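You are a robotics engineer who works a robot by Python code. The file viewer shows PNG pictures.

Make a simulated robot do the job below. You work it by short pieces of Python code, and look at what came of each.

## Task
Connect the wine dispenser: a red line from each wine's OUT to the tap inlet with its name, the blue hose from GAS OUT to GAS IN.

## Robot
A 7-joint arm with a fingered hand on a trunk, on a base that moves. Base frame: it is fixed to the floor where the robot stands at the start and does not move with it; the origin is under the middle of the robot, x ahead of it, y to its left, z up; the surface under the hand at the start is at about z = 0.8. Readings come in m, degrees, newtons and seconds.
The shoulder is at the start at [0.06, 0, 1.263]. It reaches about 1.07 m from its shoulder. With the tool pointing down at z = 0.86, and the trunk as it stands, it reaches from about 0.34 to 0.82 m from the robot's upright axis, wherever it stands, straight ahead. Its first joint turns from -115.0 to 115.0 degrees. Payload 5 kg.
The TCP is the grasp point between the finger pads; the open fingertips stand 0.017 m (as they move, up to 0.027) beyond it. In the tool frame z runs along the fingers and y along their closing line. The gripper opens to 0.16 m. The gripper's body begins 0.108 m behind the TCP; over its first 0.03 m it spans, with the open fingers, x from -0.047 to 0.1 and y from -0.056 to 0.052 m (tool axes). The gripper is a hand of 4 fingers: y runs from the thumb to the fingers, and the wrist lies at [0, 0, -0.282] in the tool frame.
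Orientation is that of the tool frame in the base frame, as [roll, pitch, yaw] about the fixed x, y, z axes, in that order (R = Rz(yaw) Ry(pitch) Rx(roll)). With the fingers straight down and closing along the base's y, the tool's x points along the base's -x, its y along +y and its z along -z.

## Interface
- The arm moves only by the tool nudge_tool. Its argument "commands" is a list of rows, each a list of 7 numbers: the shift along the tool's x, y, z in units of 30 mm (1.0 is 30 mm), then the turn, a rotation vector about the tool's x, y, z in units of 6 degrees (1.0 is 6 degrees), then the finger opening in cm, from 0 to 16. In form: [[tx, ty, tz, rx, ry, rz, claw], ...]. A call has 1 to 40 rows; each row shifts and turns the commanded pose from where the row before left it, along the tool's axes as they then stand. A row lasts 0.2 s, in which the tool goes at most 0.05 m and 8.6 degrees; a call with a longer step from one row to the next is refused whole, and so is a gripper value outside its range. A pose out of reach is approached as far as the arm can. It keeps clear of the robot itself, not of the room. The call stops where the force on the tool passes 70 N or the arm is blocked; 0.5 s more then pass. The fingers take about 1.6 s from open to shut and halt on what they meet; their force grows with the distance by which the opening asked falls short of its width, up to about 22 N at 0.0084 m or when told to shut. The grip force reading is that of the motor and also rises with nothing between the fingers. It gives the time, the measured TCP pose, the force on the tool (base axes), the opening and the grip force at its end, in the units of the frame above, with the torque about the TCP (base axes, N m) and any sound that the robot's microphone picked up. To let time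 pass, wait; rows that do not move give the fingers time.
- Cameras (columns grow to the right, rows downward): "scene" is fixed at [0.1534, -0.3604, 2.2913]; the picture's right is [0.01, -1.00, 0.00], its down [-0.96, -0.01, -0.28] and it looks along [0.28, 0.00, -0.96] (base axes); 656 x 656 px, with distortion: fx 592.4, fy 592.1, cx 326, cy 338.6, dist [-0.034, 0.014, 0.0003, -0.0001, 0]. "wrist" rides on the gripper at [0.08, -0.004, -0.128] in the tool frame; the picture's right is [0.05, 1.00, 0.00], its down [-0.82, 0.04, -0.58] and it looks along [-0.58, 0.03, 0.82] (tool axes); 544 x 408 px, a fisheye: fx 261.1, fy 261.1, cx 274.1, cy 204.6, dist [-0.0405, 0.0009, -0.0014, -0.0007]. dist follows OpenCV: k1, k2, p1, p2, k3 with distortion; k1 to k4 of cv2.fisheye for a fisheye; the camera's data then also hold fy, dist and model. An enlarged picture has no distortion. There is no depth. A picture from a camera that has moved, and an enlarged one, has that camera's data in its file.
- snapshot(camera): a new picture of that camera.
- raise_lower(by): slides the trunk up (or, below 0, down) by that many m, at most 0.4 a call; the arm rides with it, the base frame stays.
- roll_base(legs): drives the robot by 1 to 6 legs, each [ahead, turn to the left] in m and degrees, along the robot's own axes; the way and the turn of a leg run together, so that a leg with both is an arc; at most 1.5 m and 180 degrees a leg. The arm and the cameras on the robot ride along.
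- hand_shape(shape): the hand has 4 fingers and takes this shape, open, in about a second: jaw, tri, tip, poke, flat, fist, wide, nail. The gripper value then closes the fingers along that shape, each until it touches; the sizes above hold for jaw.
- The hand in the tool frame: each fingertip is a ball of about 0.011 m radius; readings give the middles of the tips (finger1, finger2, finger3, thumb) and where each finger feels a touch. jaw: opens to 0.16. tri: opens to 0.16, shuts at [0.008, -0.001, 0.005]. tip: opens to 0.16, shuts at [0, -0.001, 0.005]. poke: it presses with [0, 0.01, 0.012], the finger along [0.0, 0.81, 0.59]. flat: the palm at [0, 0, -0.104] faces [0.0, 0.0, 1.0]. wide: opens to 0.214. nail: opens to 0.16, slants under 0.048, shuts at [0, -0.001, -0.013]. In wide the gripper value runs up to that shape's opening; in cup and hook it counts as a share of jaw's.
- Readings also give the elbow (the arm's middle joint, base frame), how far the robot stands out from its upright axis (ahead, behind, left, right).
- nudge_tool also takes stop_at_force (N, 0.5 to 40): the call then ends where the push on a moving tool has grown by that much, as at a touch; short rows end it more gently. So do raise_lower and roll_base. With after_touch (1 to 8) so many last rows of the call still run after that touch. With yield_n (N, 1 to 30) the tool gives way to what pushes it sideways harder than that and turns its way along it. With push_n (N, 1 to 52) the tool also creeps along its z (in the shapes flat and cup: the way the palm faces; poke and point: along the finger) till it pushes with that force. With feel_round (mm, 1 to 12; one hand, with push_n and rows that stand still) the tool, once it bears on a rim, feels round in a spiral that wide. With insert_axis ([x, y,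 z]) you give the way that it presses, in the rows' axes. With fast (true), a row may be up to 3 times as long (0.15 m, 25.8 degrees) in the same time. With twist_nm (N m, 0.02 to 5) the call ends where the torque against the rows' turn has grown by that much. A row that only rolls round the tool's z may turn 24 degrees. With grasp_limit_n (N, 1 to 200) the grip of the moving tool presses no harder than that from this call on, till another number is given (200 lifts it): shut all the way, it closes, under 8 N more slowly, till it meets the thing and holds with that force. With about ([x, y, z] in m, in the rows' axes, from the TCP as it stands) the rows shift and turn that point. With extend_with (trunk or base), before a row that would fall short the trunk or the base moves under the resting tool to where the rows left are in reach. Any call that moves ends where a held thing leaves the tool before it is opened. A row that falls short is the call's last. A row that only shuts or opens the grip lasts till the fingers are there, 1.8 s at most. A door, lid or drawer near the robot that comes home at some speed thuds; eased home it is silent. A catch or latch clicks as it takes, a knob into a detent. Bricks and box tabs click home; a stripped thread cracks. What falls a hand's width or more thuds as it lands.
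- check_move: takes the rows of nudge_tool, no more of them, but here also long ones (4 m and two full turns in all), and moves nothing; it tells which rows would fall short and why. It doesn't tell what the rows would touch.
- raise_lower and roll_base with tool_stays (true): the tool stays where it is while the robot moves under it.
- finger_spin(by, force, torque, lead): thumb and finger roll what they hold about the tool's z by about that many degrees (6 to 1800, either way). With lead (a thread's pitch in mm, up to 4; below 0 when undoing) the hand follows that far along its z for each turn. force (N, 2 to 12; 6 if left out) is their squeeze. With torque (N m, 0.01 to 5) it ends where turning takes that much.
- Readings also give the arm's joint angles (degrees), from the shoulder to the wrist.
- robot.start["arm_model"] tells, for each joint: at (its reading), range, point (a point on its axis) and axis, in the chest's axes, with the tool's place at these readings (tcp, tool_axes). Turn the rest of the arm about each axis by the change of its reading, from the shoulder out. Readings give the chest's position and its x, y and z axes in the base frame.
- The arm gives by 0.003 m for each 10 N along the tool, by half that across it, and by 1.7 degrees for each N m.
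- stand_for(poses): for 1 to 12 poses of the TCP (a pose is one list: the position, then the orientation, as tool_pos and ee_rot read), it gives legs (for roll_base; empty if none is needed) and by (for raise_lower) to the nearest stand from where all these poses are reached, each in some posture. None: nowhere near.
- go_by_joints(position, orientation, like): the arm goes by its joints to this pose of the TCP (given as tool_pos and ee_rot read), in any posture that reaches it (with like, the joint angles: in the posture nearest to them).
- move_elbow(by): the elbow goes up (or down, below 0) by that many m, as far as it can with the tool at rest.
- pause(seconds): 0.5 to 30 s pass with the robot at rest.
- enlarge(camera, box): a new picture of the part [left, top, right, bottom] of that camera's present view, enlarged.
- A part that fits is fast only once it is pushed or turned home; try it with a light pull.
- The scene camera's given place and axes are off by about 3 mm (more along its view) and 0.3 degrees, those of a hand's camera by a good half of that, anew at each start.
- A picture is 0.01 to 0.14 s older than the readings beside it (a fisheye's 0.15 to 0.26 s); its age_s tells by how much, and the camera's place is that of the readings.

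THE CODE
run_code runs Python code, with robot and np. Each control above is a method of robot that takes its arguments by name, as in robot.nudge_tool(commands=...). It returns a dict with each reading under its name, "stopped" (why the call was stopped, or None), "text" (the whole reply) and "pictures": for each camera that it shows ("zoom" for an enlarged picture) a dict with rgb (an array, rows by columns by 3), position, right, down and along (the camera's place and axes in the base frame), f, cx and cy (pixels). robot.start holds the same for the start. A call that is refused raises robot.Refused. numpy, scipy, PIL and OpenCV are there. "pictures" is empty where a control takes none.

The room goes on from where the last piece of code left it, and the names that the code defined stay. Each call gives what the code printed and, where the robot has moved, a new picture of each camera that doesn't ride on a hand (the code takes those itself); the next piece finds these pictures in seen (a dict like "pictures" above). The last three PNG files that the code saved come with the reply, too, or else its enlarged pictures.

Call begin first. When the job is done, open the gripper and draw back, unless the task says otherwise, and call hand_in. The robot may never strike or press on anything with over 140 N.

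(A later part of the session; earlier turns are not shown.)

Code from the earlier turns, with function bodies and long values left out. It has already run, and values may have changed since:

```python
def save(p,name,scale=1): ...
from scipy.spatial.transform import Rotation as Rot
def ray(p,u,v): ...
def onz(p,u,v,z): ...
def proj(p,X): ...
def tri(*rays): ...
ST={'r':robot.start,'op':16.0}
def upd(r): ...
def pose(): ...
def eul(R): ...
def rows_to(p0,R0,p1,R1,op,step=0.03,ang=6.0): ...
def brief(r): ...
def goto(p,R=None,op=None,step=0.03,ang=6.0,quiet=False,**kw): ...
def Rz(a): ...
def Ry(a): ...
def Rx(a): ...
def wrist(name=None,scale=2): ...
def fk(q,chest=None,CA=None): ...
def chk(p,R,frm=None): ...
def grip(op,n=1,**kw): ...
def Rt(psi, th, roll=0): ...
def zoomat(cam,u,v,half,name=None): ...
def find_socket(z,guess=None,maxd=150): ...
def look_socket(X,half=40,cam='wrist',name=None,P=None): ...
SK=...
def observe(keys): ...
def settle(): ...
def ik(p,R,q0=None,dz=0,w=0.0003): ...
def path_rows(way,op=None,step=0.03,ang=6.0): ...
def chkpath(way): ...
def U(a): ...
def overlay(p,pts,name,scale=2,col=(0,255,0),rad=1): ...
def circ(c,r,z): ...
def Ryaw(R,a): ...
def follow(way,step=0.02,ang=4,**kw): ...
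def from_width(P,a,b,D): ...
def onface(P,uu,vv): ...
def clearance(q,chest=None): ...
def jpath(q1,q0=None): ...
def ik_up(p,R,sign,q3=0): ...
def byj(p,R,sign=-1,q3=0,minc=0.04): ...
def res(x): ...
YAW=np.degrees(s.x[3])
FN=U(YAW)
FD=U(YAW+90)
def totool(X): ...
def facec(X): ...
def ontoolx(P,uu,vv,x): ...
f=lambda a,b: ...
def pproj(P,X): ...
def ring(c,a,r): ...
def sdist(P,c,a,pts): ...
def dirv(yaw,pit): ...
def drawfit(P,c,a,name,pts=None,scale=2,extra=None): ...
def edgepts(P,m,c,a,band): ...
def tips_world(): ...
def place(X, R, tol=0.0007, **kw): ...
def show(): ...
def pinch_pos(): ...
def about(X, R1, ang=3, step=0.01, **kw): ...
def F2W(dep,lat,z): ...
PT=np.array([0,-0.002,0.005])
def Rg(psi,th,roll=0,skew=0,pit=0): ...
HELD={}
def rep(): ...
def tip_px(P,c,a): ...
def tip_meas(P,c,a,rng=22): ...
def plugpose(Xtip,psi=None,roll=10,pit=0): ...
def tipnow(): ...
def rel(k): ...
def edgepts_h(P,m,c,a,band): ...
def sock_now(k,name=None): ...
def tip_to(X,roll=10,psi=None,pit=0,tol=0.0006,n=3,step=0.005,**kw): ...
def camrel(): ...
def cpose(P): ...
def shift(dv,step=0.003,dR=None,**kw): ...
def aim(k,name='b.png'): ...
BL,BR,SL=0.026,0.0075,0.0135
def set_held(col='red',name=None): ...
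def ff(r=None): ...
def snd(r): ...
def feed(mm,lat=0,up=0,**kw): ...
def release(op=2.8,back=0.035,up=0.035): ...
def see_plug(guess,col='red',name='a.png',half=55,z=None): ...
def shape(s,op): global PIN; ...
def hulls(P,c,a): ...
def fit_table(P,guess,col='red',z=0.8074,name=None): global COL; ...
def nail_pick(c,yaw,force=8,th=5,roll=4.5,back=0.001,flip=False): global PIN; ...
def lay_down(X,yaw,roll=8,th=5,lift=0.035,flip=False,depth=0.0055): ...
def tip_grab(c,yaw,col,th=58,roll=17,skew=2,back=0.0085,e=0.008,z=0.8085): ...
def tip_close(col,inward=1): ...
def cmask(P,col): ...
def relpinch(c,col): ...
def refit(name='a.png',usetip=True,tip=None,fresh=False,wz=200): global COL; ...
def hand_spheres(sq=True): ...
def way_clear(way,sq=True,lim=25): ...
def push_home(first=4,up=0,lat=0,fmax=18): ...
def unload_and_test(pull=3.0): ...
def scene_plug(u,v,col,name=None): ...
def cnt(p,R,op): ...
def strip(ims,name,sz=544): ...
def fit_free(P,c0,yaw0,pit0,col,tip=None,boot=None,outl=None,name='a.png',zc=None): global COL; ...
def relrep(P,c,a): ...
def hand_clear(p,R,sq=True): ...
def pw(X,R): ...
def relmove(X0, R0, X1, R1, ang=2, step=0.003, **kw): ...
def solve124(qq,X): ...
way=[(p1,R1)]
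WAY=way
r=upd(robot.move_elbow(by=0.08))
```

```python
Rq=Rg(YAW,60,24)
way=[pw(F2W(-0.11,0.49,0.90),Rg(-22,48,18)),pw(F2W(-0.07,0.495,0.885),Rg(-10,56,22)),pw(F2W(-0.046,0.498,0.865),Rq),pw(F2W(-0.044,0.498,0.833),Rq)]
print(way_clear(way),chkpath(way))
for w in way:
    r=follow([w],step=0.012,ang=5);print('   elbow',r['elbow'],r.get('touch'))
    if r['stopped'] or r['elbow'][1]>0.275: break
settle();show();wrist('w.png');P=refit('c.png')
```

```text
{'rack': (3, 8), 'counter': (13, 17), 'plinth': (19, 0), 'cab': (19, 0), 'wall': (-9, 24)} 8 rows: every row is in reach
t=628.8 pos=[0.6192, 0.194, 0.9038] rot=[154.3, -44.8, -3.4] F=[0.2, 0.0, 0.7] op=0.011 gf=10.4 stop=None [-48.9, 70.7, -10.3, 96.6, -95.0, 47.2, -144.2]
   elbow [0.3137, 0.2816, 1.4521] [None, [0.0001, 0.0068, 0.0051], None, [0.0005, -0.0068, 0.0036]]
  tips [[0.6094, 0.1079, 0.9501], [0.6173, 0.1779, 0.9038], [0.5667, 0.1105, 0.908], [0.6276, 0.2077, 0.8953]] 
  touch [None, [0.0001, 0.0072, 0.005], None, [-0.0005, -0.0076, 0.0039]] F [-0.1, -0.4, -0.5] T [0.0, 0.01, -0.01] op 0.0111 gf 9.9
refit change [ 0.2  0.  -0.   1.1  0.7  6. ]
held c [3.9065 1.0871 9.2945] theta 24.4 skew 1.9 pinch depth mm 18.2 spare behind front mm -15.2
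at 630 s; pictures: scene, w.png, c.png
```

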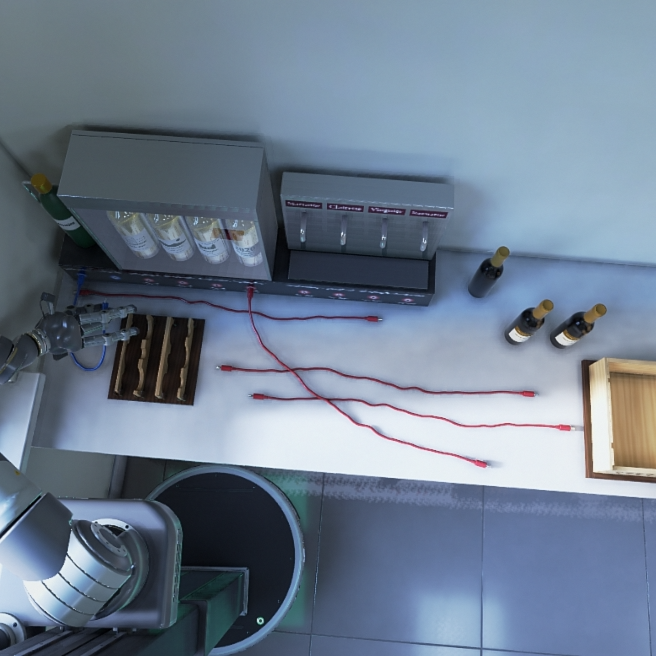

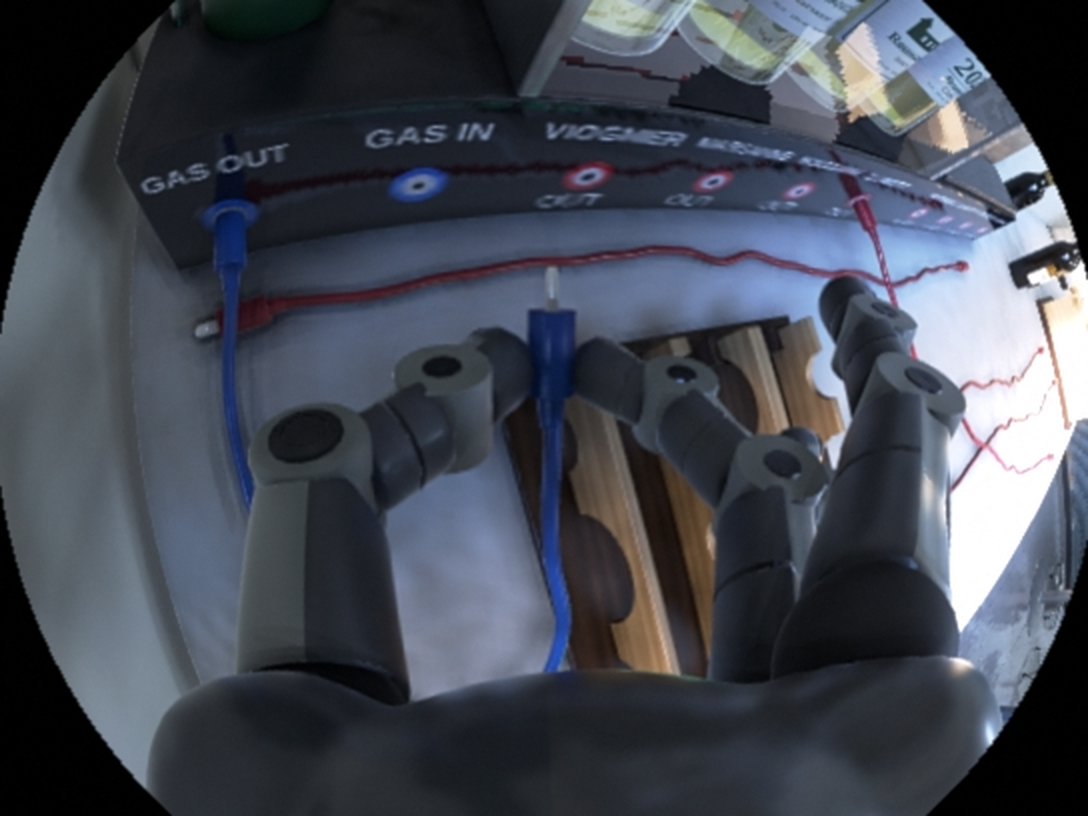

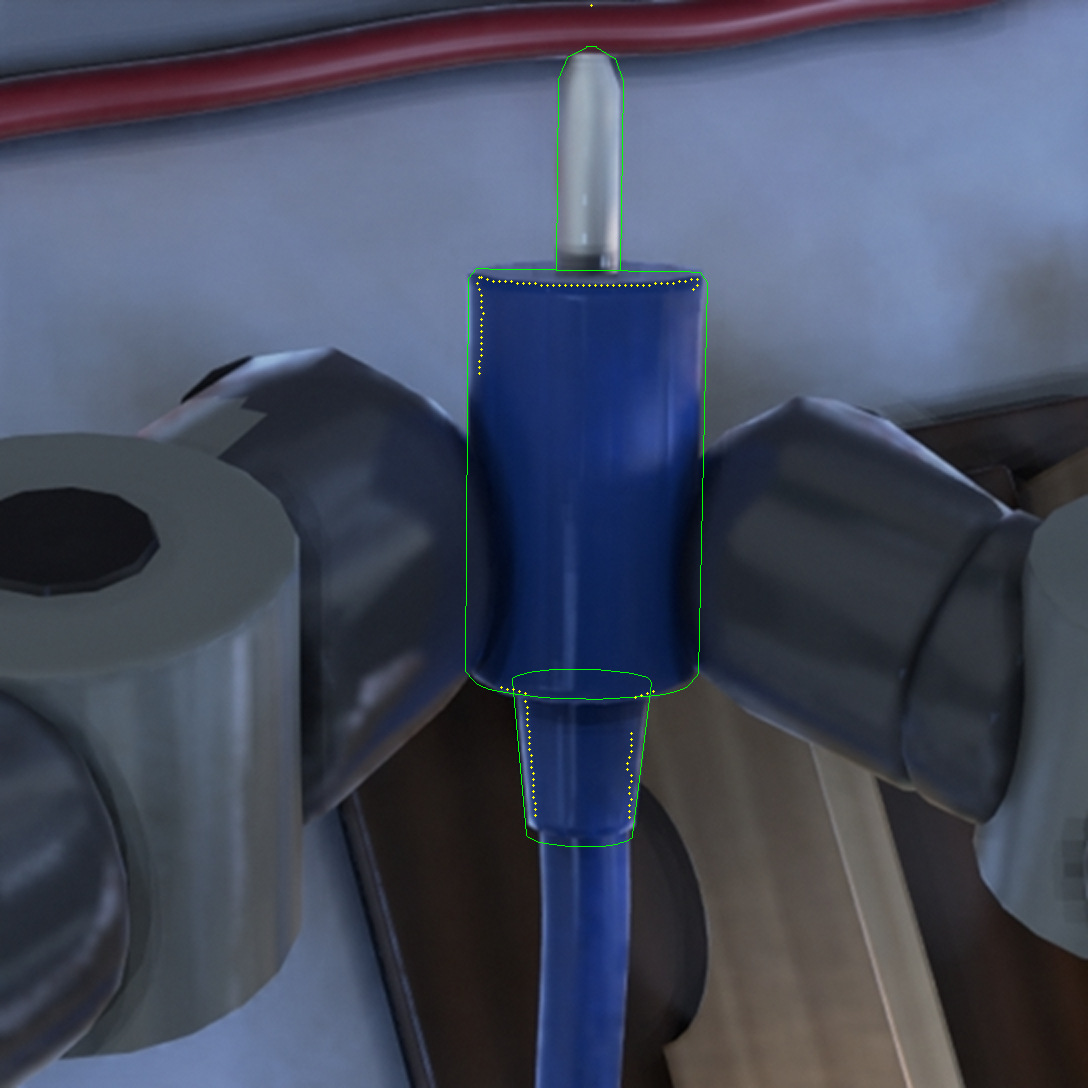

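```python
way=[pw(F2W(-0.085,0.49,0.895),Rg(-8,54,20)),pw(F2W(-0.048,0.498,0.868),Rq),pw(F2W(-0.044,0.498,0.833),Rq)]
for w in way: print({k:v for k,v in hand_clear(*w).items() if v[0]<25})
for w in way:
    r=follow([w],step=0.012,ang=5);print('   elbow',r['elbow'],r.get('touch'))
    if r['stopped']: break
    if r['elbow'][1]>0.27:
        r=upd(robot.move_elbow(by=0.03));print('  moved elbow',r['elbow'],r['joint angles'])
        if r['elbow'][1]>0.29: break
settle();show();wrist('w.png');P=zoomat('wrist',272,175,60);save(P,'c.png',2)
```

```text
{}
{'cab': (23, 0)}
{'rack': (3, 8), 'counter': (13, 17), 'plinth': (19, 0), 'cab': (19, 0)}
t=630.7 pos=[0.6435, 0.1909, 0.8979] rot=[148.3, -49.3, 17.5] F=[0.0, -0.7, -0.7] op=0.0112 gf=10.0 stop=None [-54.0, 74.6, -17.8, 102.1, -122.0, 45.2, -123.3]
   elbow [0.2957, 0.3029, 1.425] [None, [0.0, 0.0074, 0.0053], None, [0.0, -0.0084, 0.0043]]
  moved elbow [0.3179, 0.2861, 1.4324] [-49.6, 73.6, -13.1, 101.9, -125.1, 50.0, -127.1]
t=632.9 pos=[0.6801, 0.1987, 0.8721] rot=[137.5, -52.5, 32.1] F=[-0.3, -0.6, 0.2] op=0.0111 gf=10.2 stop=None [-51.1, 83.1, -16.7, 93.5, -130.3, 54.5, -127.4]
   elbow [0.3143, 0.2947, 1.3683] [None, [0.0001, 0.0066, 0.0049], None, [0.0002, -0.0084, 0.004]]
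  moved elbow [0.3342, 0.2748, 1.3807] [-46.2, 80.9, -11.5, 94.3, -134.7, 59.5, -132.0]
t=634.8 pos=[0.6837, 0.197, 0.8346] rot=[138.6, -52.2, 31.1] F=[0.7, -0.2, 1.1] op=0.0109 gf=10.0 stop=None [-45.6, 86.1, -11.4, 88.9, -134.0, 58.7, -131.7]
   elbow [0.3391, 0.2715, 1.3439] [None, [-0.0004, 0.0071, 0.0044], None, [0.0004, -0.0083, 0.0047]]
  moved elbow [0.367, 0.2402, 1.353] [-38.7, 84.7, -3.9, 89.4, -140.8, 65.7, -138.2]
  tips [[0.6975, 0.1195, 0.8943], [0.6878, 0.1814, 0.8381], [0.6658, 0.1004, 0.8471], [0.6879, 0.2126, 0.8254]] 
  touch [None, [0.0003, 0.0078, 0.0052], None, [0.0004, -0.0075, 0.0047]] F [0.41, -0.19, 0.31] T [-0.03, 0.06, -0.01] op 0.0105 gf 10.0
at 637 s; pictures: scene, w.png, c.png
```

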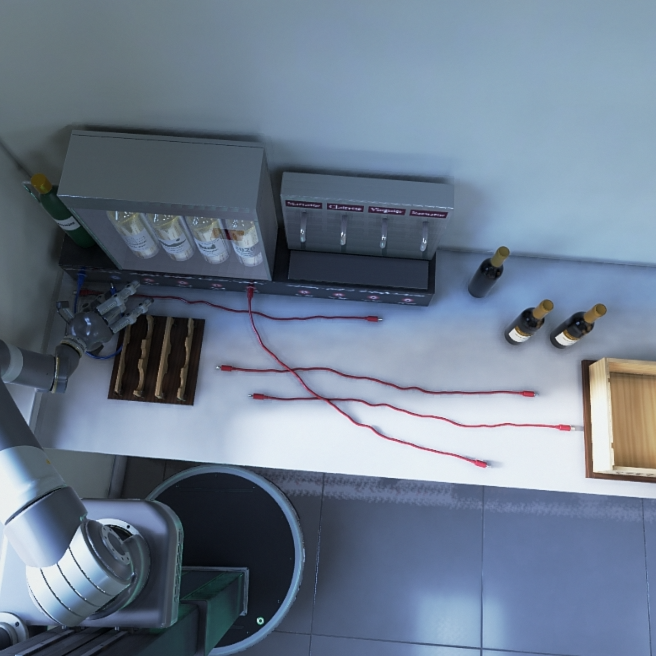

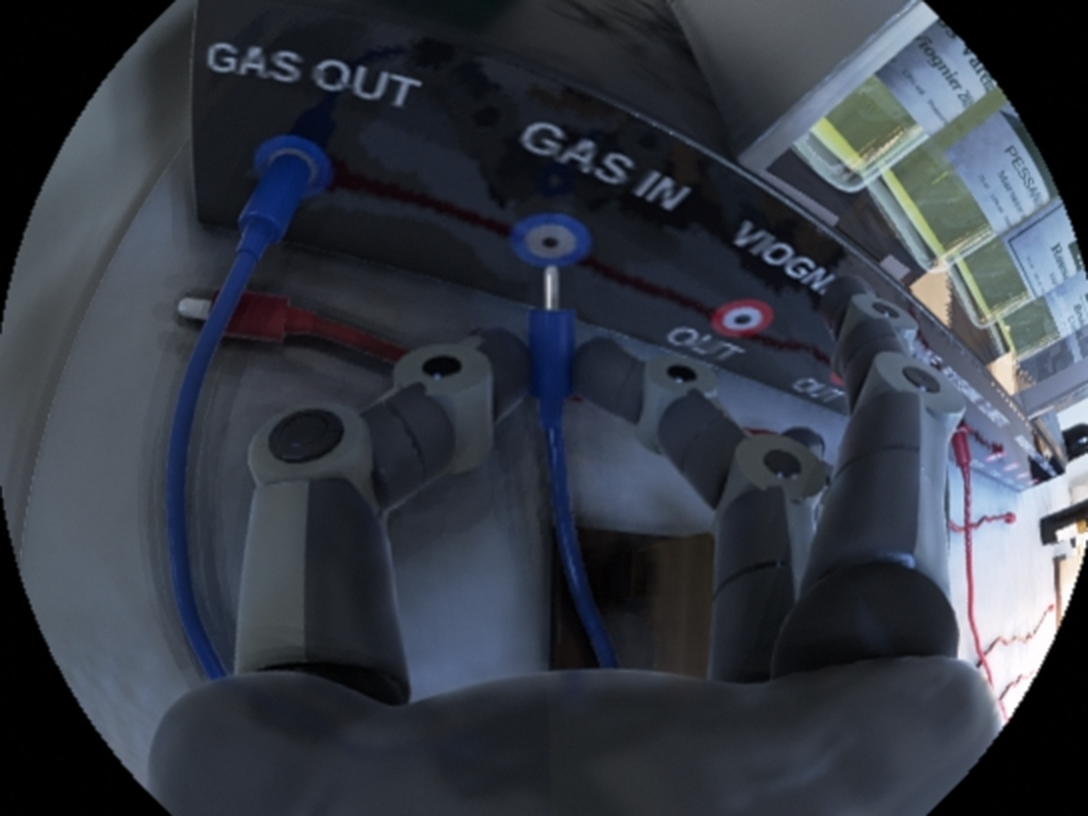

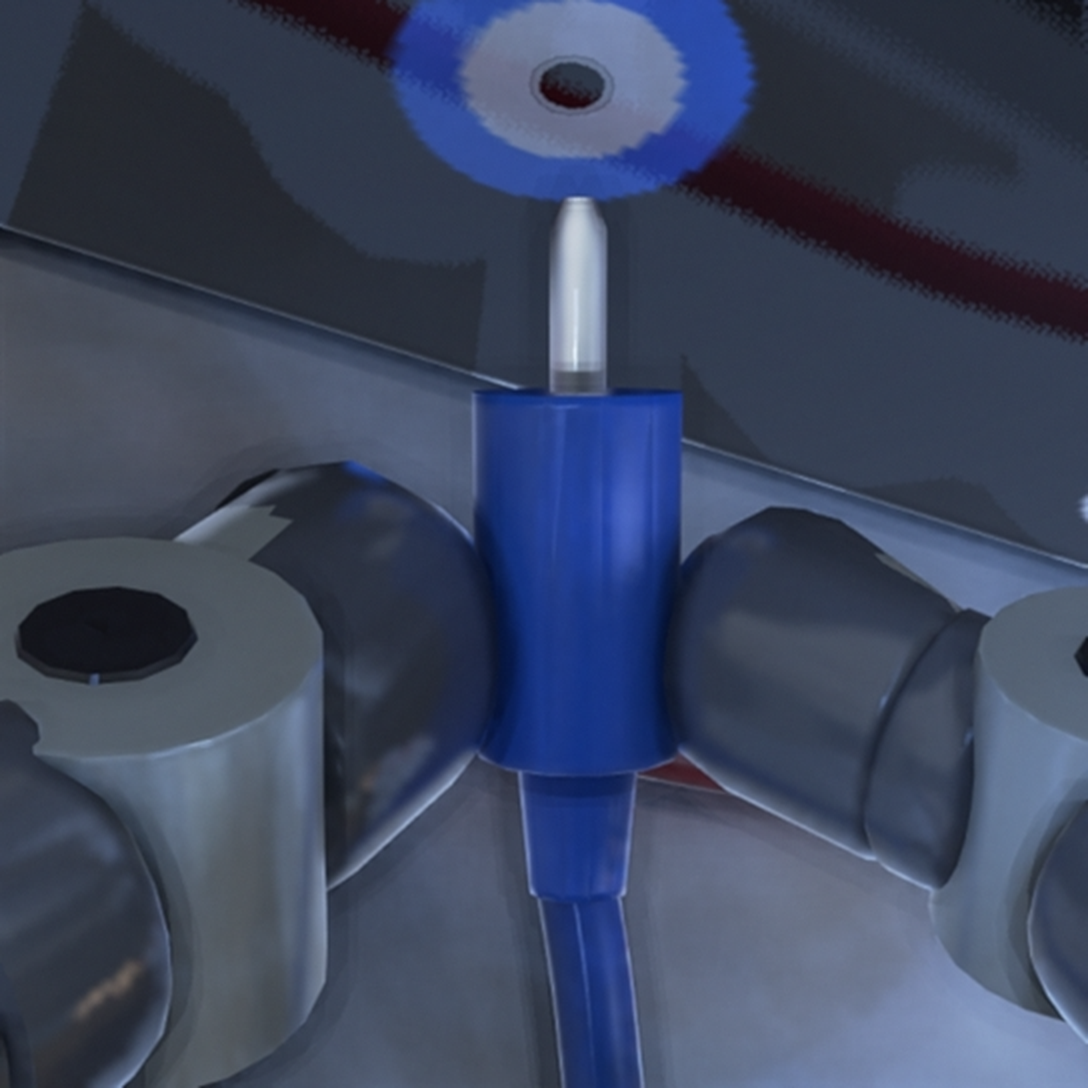

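```python
ims=[]
for lim in (6,3):
    r=upd(robot.nudge_tool(commands=[[0,0,0,0,0,0,0]]*8,grasp_limit_n=lim));print(r['opening'],r['gripper_force']);ims.append(zoomat('wrist',272,175,60))
r=upd(robot.nudge_tool(commands=[[0,0,0,0,0,0,0]]*2,grasp_limit_n=200));print(r['opening'],r['gripper_force'])
P=zoomat('wrist',272,175,60);save(P,'c.png',2);strip(ims,'a.png')
```

```text
0.011 2.9
0.011 3.0
0.0109 10.7
at 641 s; pictures: scene, c.png, a.png
```

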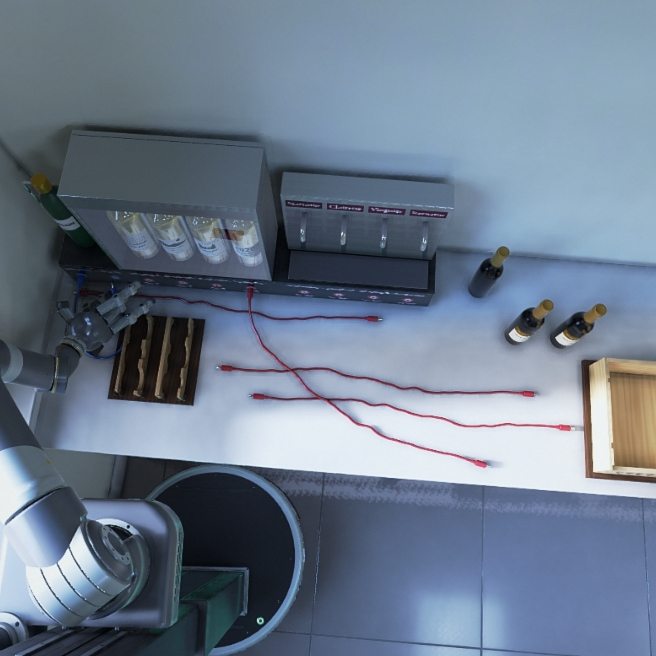

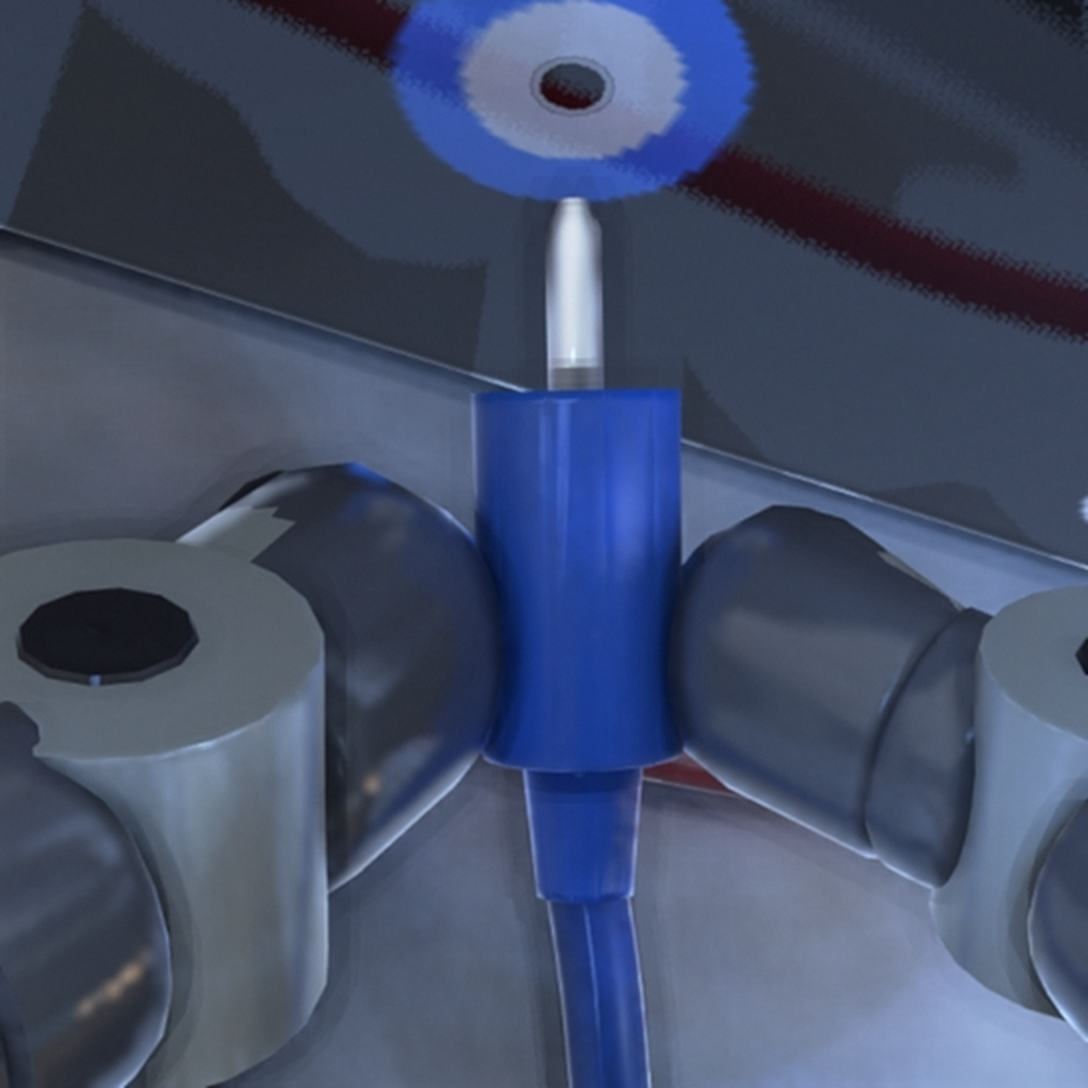

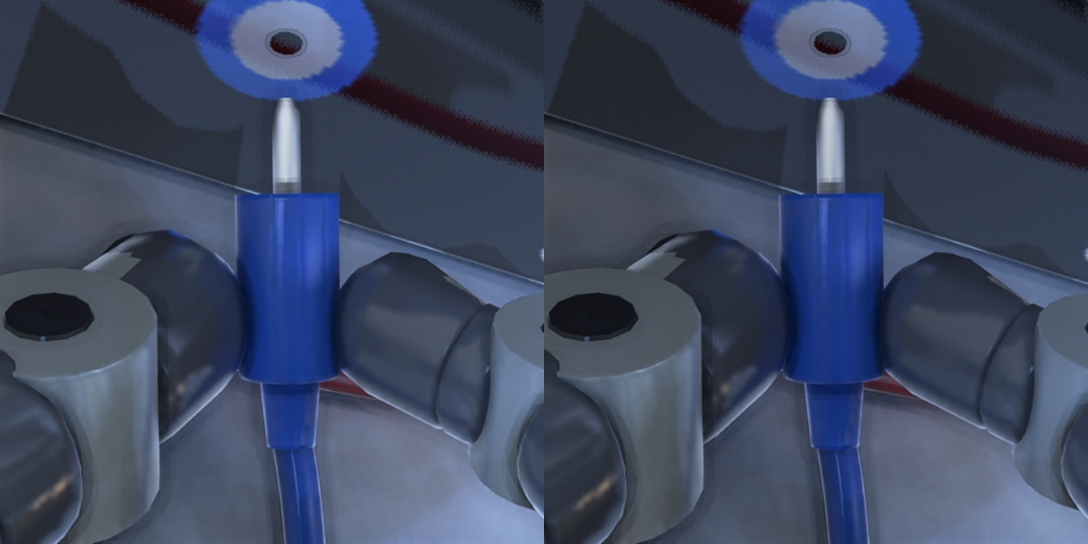

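```python
P=refit('c.png',tip=(291,27));print(HELD)
def tip_pose(Xtip,R): return np.array(Xtip)-R@(HELD['c']+HELD['a']*(BL/2+SL)),R
for yw,th,ro in ((-6,45,22),(-7,42,21),(-5,48,23)):
    Rq=Rg(YAW+yw,th,ro);a=Rq@HELD['a']
    for d in (-0.003,0.003):
        w=tip_pose(SK['gi']+FN*d,Rq);print(yw,th,ro,d,np.degrees([np.arctan2(a@FD,a@FN),np.arcsin(a[2])]).round(1),{k:v for k,v in hand_clear(*w).items() if v[0]<25})
```

```text
refit change [ 0.3  0.2  0.   5.2 -1.3  4.9]
held c [4.2783 1.1547 9.0448] theta 19.2 skew 3.2 pinch depth mm 18.3 spare behind front mm -13.4
{'c': array([0.0043, 0.0012, 0.009 ]), 'a': array([ 0.9428, -0.0557,  0.3287]), 'col': 'blue', 'c0': array([ 0.0021, -0.0018,  0.0104]), 'a0': array([ 0.5933, -0.2941,  0.7493]), 'tipoff': -1.0}
-6 45 22 -0.003 [ 7.4 22.4] {'rack': (3, 8), 'counter': (7, 17), 'plinth': (10, 0), 'cab': (10, 0), 'wall': (7, 24)}
-6 45 22 0.003 [ 7.4 22.4] {'rack': (4, 8), 'counter': (7, 17), 'plinth': (4, 0), 'cab': (4, 0), 'wall': (7, 24)}
-7 42 21 -0.003 [ 4.7 19.9] {'rack': (2, 7), 'counter': (9, 17), 'plinth': (11, 0), 'cab': (11, 0), 'wall': (3, 24)}
-7 42 21 0.003 [ 4.7 19.9] {'rack': (6, 8), 'counter': (9, 17), 'plinth': (5, 0), 'cab': (5, 0), 'wall': (3, 24)}
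-5 48 23 -0.003 [10.3 24.9] {'rack': (2, 8), 'counter': (6, 17), 'plinth': (9, 0), 'cab': (9, 0), 'wall': (12, 24)}
-5 48 23 0.003 [10.3 24.9] {'rack': (3, 8), 'counter': (6, 17), 'plinth': (3, 0), 'cab': (3, 0), 'wall': (12, 24)}
at 641 s; pictures: c.png
```

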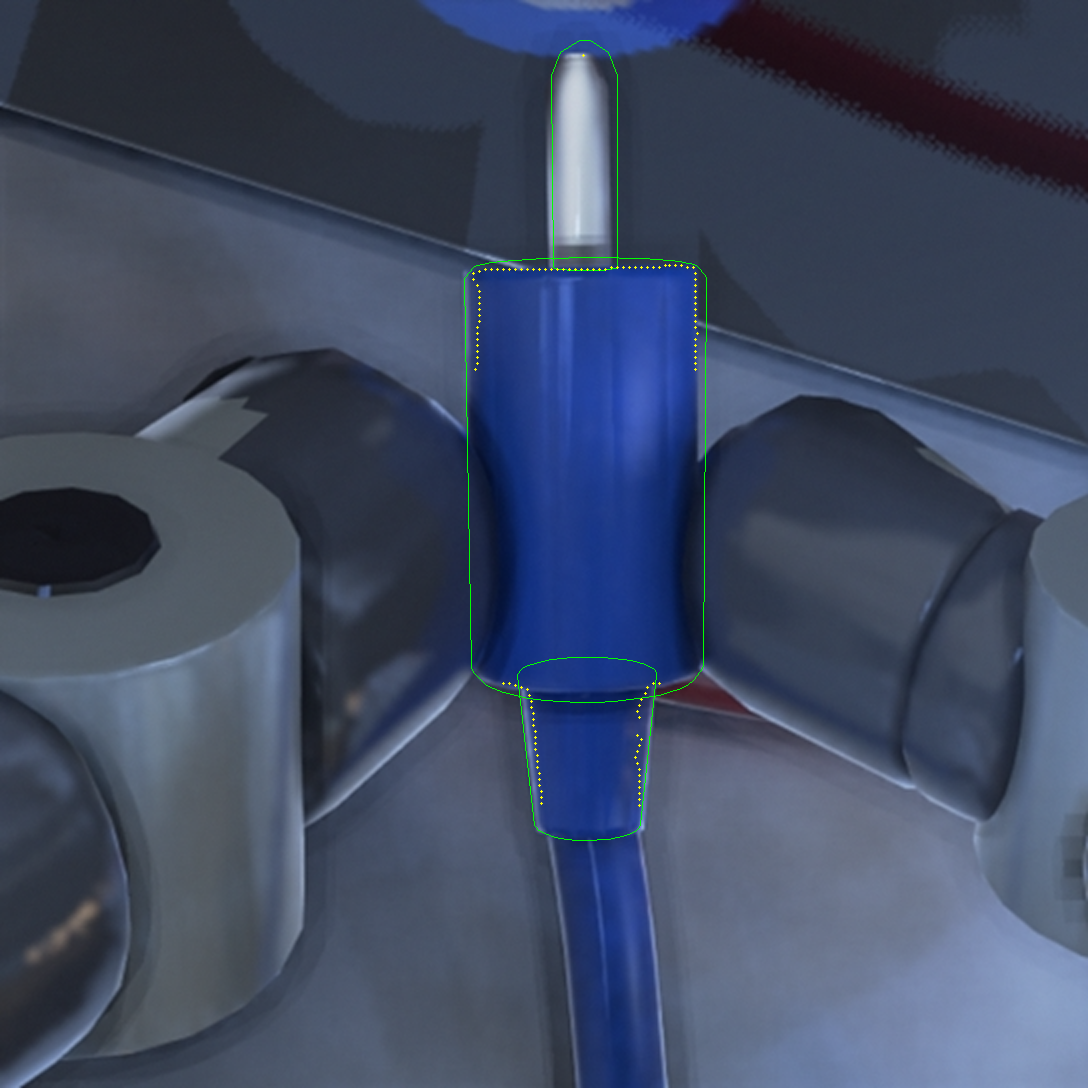

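```python
def setheld(c,th,sk):
    t,s=np.radians([th,sk]);HELD['c']=np.array(c)/1000;HELD['a']=np.array([np.cos(t)*np.cos(s),-np.sin(s),np.sin(t)*np.cos(s)])
setheld([3.65,0.9,9.3],25.5,3.8)
Rq=Rg(YAW-5.5,44,21);CUR='gi'
def tipgo(X,R,n=3,tol=0.0005,**kw):
    for i in range(n):
        r=goto(*tip_pose(X,R),step=0.004,ang=2.5,quiet=True,**kw)
        if r['stopped']: print(r['stopped']);break
        if np.linalg.norm(tipnow()[0]-X)<tol: break
w=tip_pose(SK['gi']-FN*0.005,Rq);print(way_clear([w]))
tipgo(SK['gi']-FN*0.005,Rq);settle();show();print(ST['r']['joint angles'],ST['r']['elbow'])
aim('gi')
```

```text
{'rack': (2, 8), 'counter': (12, 17), 'plinth': (12, 0), 'cab': (12, 0), 'wall': (10, 24)}
  tips [[0.7041, 0.116, 0.8836], [0.6954, 0.1858, 0.8345], [0.6594, 0.109, 0.8452], [0.6987, 0.2157, 0.8236]] 
  touch [None, [0.0007, 0.0075, 0.0041], None, [-0.0001, -0.008, 0.005]] F [-0.03, -0.1, 0.04] T [-0.02, 0.03, 0.01] op 0.0102 gf 10.2
[-30.2, 79.8, 4.7, 82.5, -116.5, 53.2, -158.3] [0.3958, 0.1964, 1.3852]
tip - socket mm [-6.6  2.   1.3] angles [ 4.8 15.6] socket-model [-0.3 -4.  -2.7]
at 645 s; pictures: scene, b.png
```

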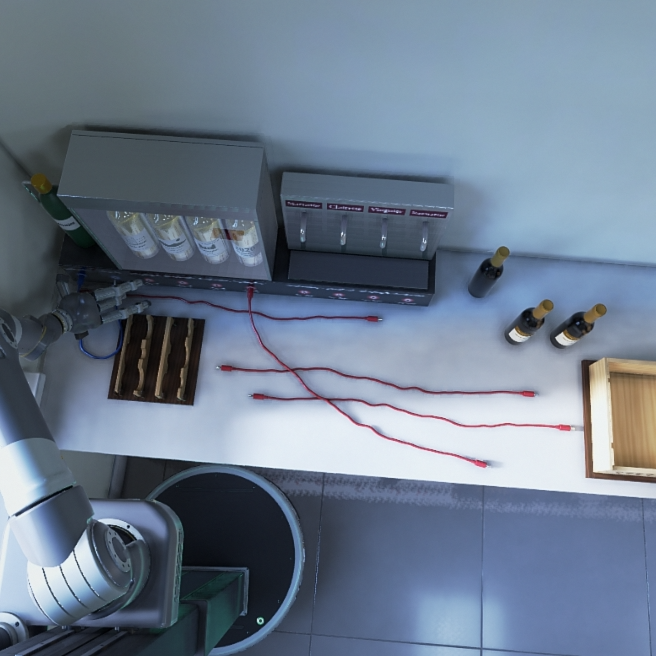

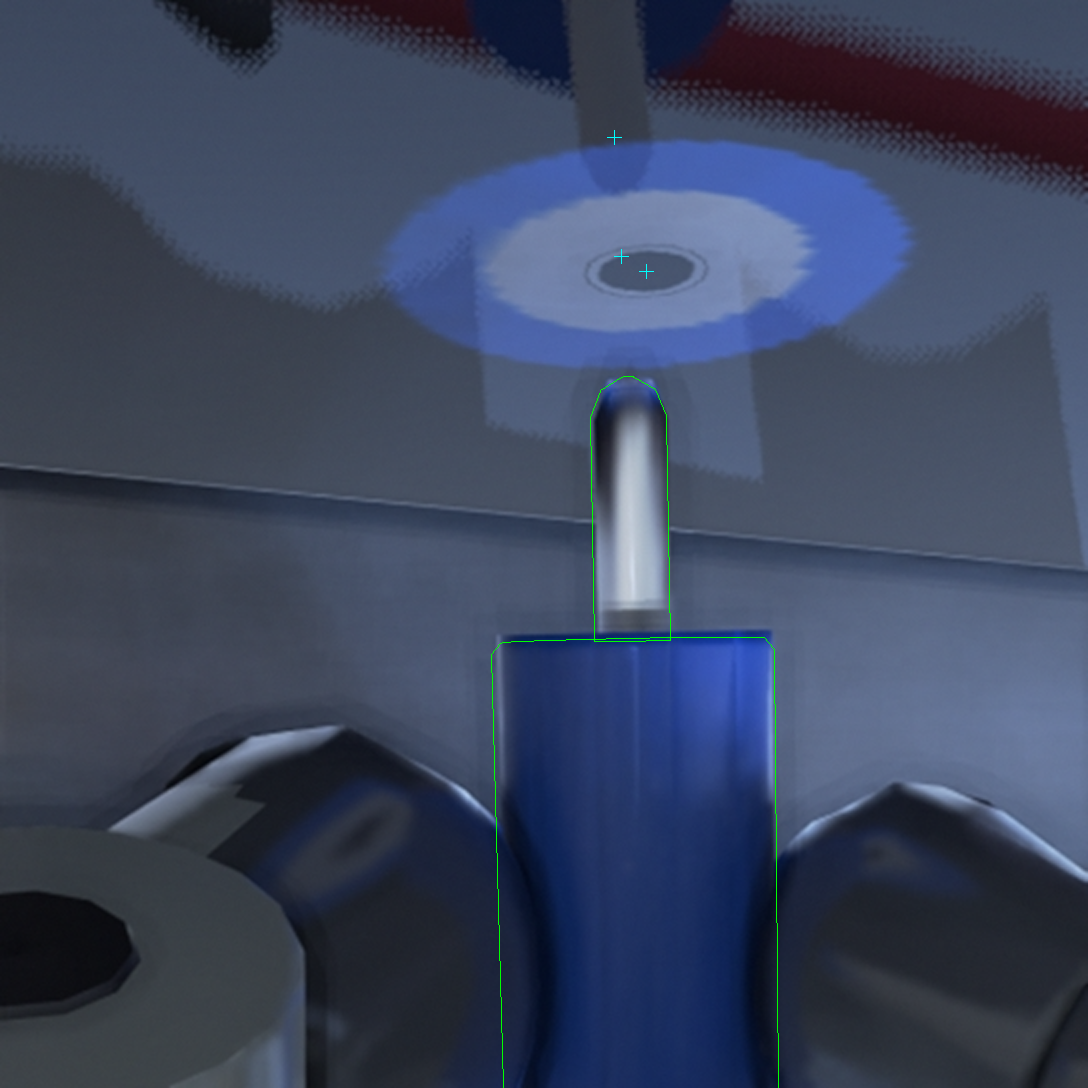

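```python
def mirror_err(real,mir,hole,k=None):
    k=k or CUR
    P=zoomat('wrist',268,150,45)
    def onface(uv):
        o,d=ray(P,uv[0]/2,uv[1]/2);return o+d*((SK[k]-o)@FN)/(d@FN)
    H=onface(hole);o,d1=ray(P,real[0]/2,real[1]/2);o,d2=ray(P,mir[0]/2,mir[1]/2)
    M=np.eye(3)-2*np.outer(FN,FN);o2=H+M@(o-H);d2=M@d2
    A=np.stack([d1,-d2],1);t=np.linalg.lstsq(A,o2-o,rcond=None)[0];T=(o+d1*t[0]+o2+d2*t[1])/2
    v=T-H;e=np.array([v@FN,v@FD,v[2]])*1000;print('tip - hole (depth, lat, up) mm',e.round(1));return e
e=mirror_err((630,381),(618,186),(646,271))
def nudge_mm(dep,lat,up,**kw):
    p,R=pose();dv=R.T@(FN*dep+FD*lat+np.array([0,0,up]))/1000/0.03;n=int(max(1,np.ceil(np.linalg.norm([dep,lat,up])/2)))
    r=upd(robot.nudge_tool(commands=[[*map(float,dv/n),0,0,0,ST['op']]]*n+[[0,0,0,0,0,0,ST['op']]]*3,**kw));print('F',ff(r),'op',r['opening'],'gf',r['gripper_force'],'touch',[i for i,x in enumerate(r.get('touch') or []) if x],snd(r),r['stopped'] or '');return r
nudge_mm(-e[0]-2.8,-e[1],-e[2]);aim('gi')
```

```text
tip - hole (depth, lat, up) mm [-5.5  0.5 -1.7]
F [-0.2  0.1  0.4] op 0.0102 gf 9.7 touch [1, 3] [] 
tip - socket mm [-2.7  0.5 -0.3] angles [ 4.9 15.6] socket-model [0.  0.  0.2]
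at 646 s; pictures: scene, b.png
```

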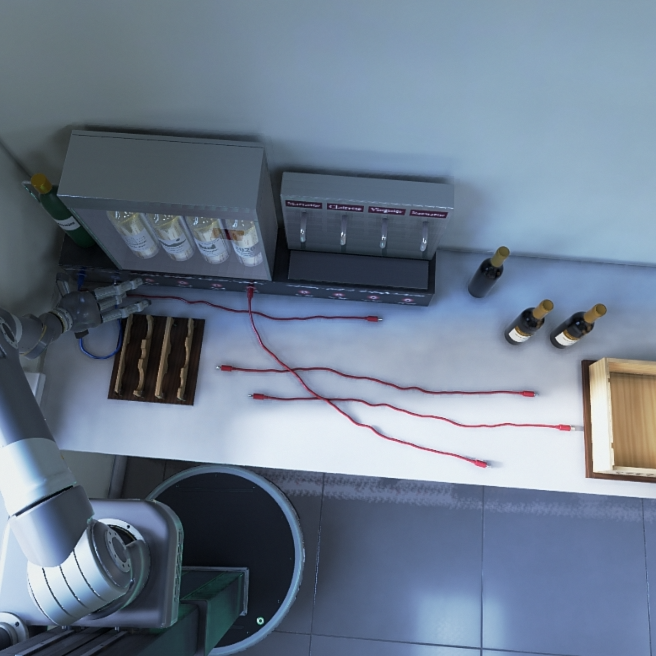

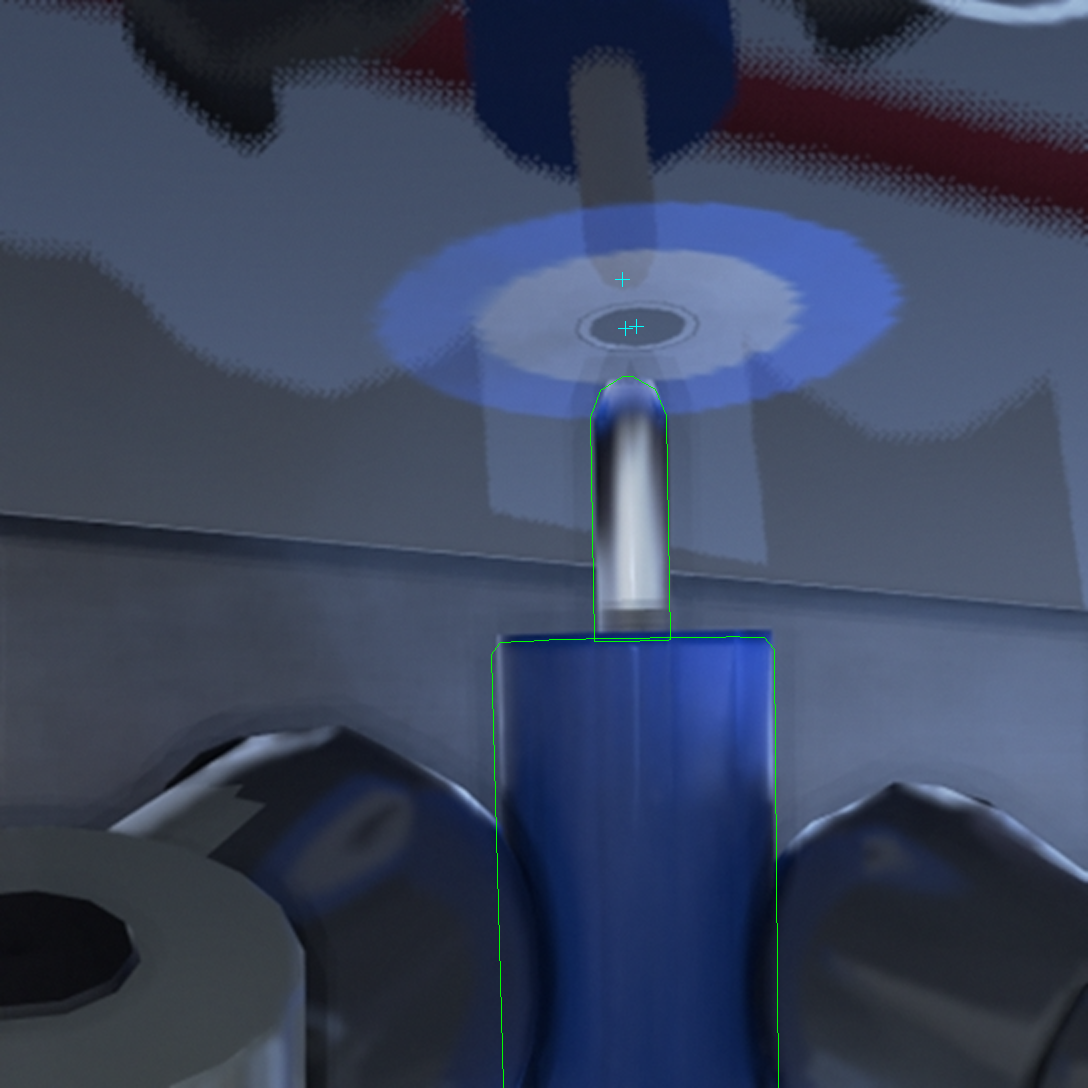

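```python
e=mirror_err((630,381),(622,283),(637,326))
r=nudge_mm(2.5,-e[1],-e[2]);ims=[zoomat('wrist',270,160,50)]
r=nudge_mm(2,0.1,0.3);ims.append(zoomat('wrist',270,160,50))
if -ff(r)[0]<2: r=nudge_mm(2,0.1,0.3)
ims.append(zoomat('wrist',270,160,50));strip(ims,'a.png');v=tipnow()[0]-SK['gi'];print(v@FN*1000)
```

```text
tip - hole (depth, lat, up) mm [-2.7  0.3 -0.9]
F [-0.1 -0.3 -0.2] op 0.0102 gf 9.9 touch [1, 3] [] 
F [ 0.  -0.1 -0.3] op 0.0102 gf 9.3 touch [1, 3] [] 
F [-2.7  0.3 -1.4] op 0.0105 gf 21.8 touch [1, 3] [] 
2.449361310898756
at 650 s; pictures: scene, a.png
```

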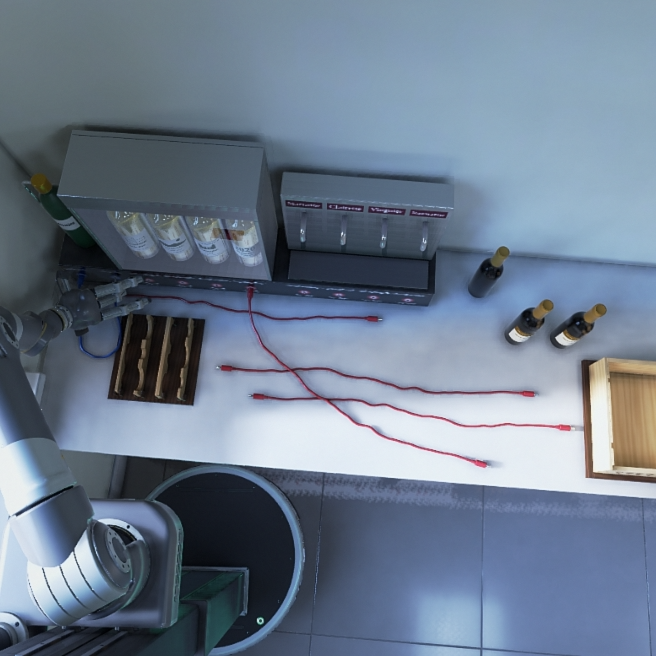

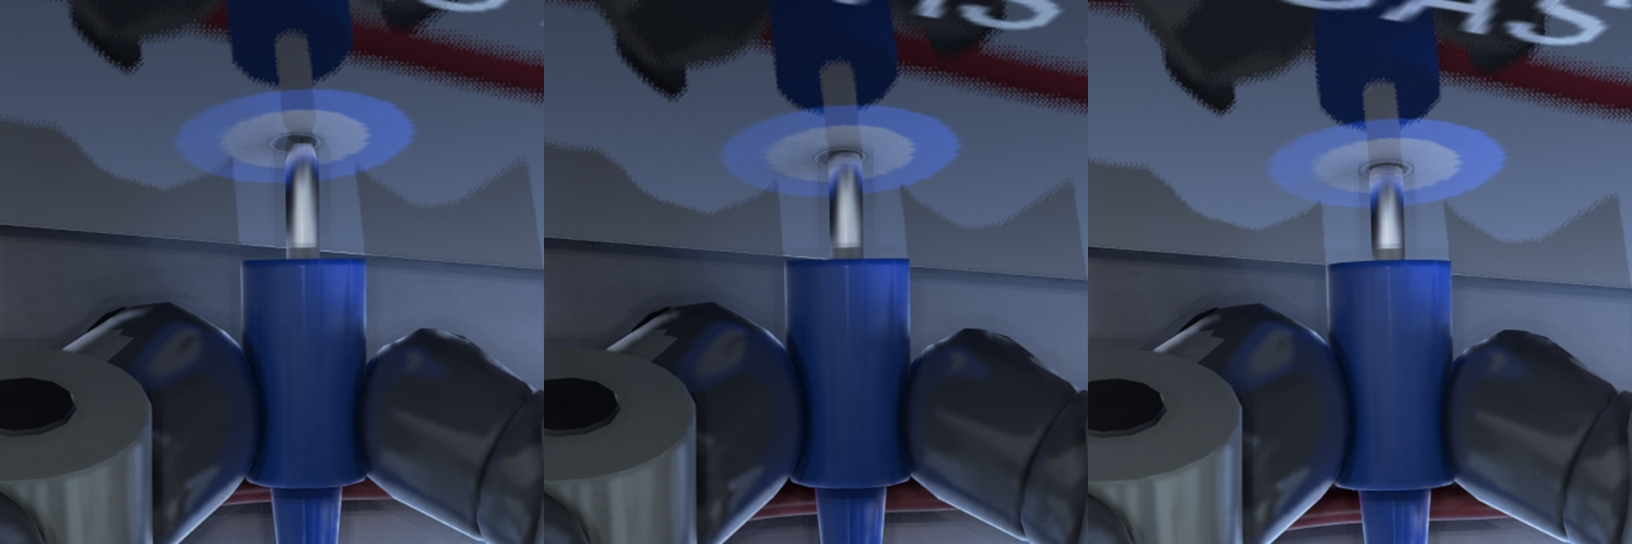

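```python
def a_of(th,sk): t,s=np.radians([th,sk]);return np.array([np.cos(t)*np.cos(s),-np.sin(s),np.sin(t)*np.cos(s)])
p,R=pose();L=0.0315;ims=[];th=25.5
for th2 in (32,38,44):
    dv=R@(a_of(th,3.8)-a_of(th2,3.8))*L*1000
    r=nudge_mm(dv@FN+0.3,dv@FD,dv[2],grasp_limit_n=8);th=th2;ims.append(zoomat('wrist',270,160,50))
    if np.abs(ff(r)).max()>7: break
strip(ims,'a.png')
```

```text
F [-1.8  0.6 -2.4] op 0.0102 gf 7.7 touch [1, 3] [] 
F [-1.7 -0.3 -2.1] op 0.0109 gf 7.7 touch [1, 3] [] 
F [-1.1 -0.2 -1.9] op 0.0099 gf 3.2 touch [1, 3] []
at 654 s; pictures: scene, a.png
```

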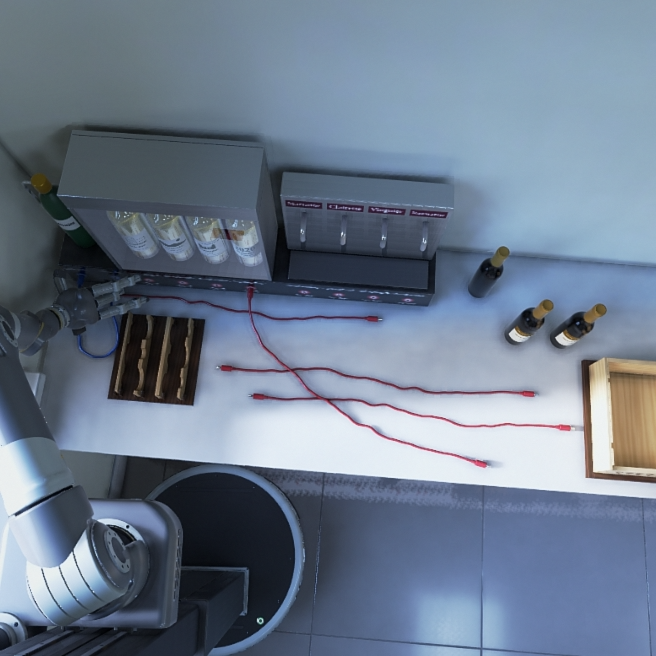

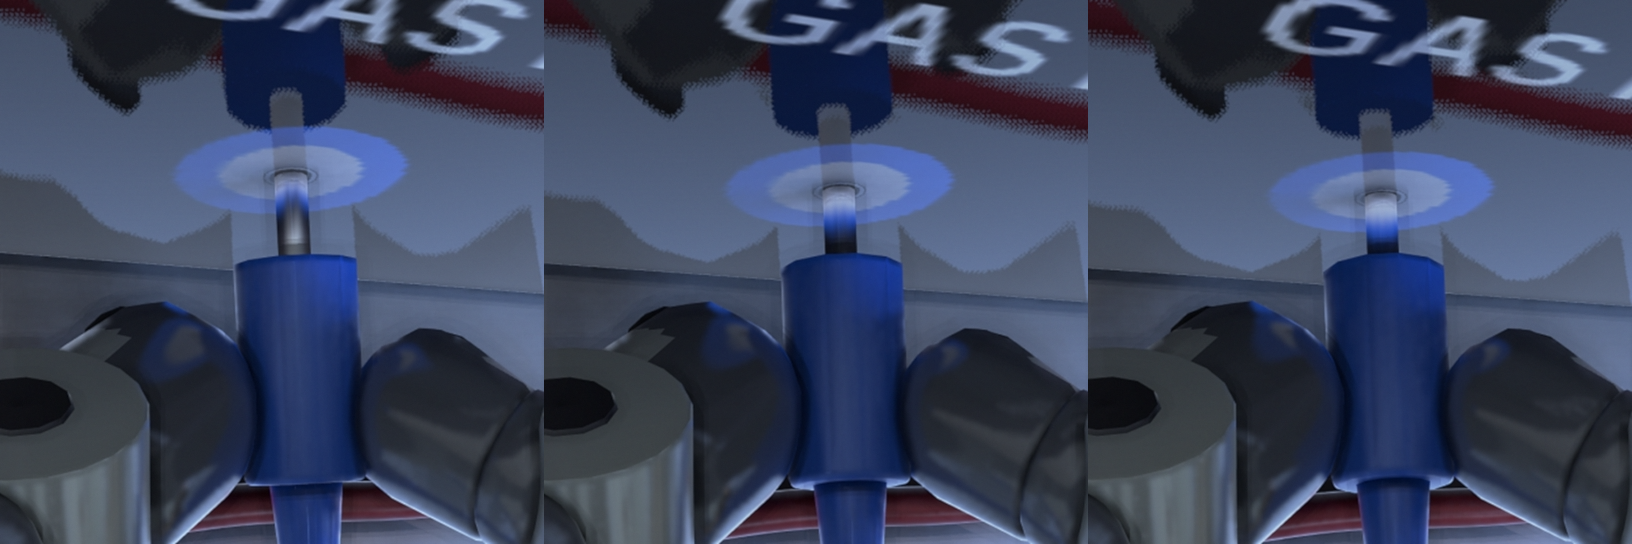

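```python
p,R=pose();X0=p+R@PT
R1=R@Rot.from_rotvec(np.radians(16)*np.array([0,1,0])).as_matrix()
print(R1[:,2],Rg(YAW-5.5,60,21)[:,2],hand_clear(*pw(X0,R1)),ik(*pw(X0,R1)))
```

```text
[ 0.826  -0.3183 -0.4652] [ 0.8256 -0.3169 -0.4668] {'rack': (6, 8), 'counter': (21, 17), 'plinth': (12, 0), 'cab': (11, 0), 'wall': (24, 24), 'sill': (39, 24), 'bottle': (833, 7)} (array([ -37.2,   85.1,   -1.8,   84.1, -134.1,   65. , -141.6]), 0.0, array([[0.371, 0.234, 1.353],
       [0.468, 0.292, 0.974]]))
at 654 s; pictures: none, as the robot has not moved
```

```python
relmove(X0,R,X0+FN*0.0005,R1,ang=2)
r=upd(robot.nudge_tool(commands=[[0,0,0,0,0,0,0]]*4,grasp_limit_n=200));print(ff(r),r['gripper_force'],r['elbow'])
P=zoomat('wrist',272,175,55);save(P,'b.png',2)
```

```text
pinch [-0.027   0.5049  0.8405] None
  tips [[0.7007, 0.1113, 0.9064], [0.7043, 0.1866, 0.8462], [0.6683, 0.0985, 0.8579], [0.7081, 0.2195, 0.8356]] 
  touch [None, [0.0003, 0.007, 0.0063], None, [0.0002, -0.0066, 0.0051]] F [-0.98, -0.67, -0.97] T [-0.01, 0.0, -0.05] op 0.0107 gf 3.5
[-0.2 -0.3 -0.5] 10.3 [0.3663, 0.2386, 1.3539]
at 658 s; pictures: scene, b.png
```

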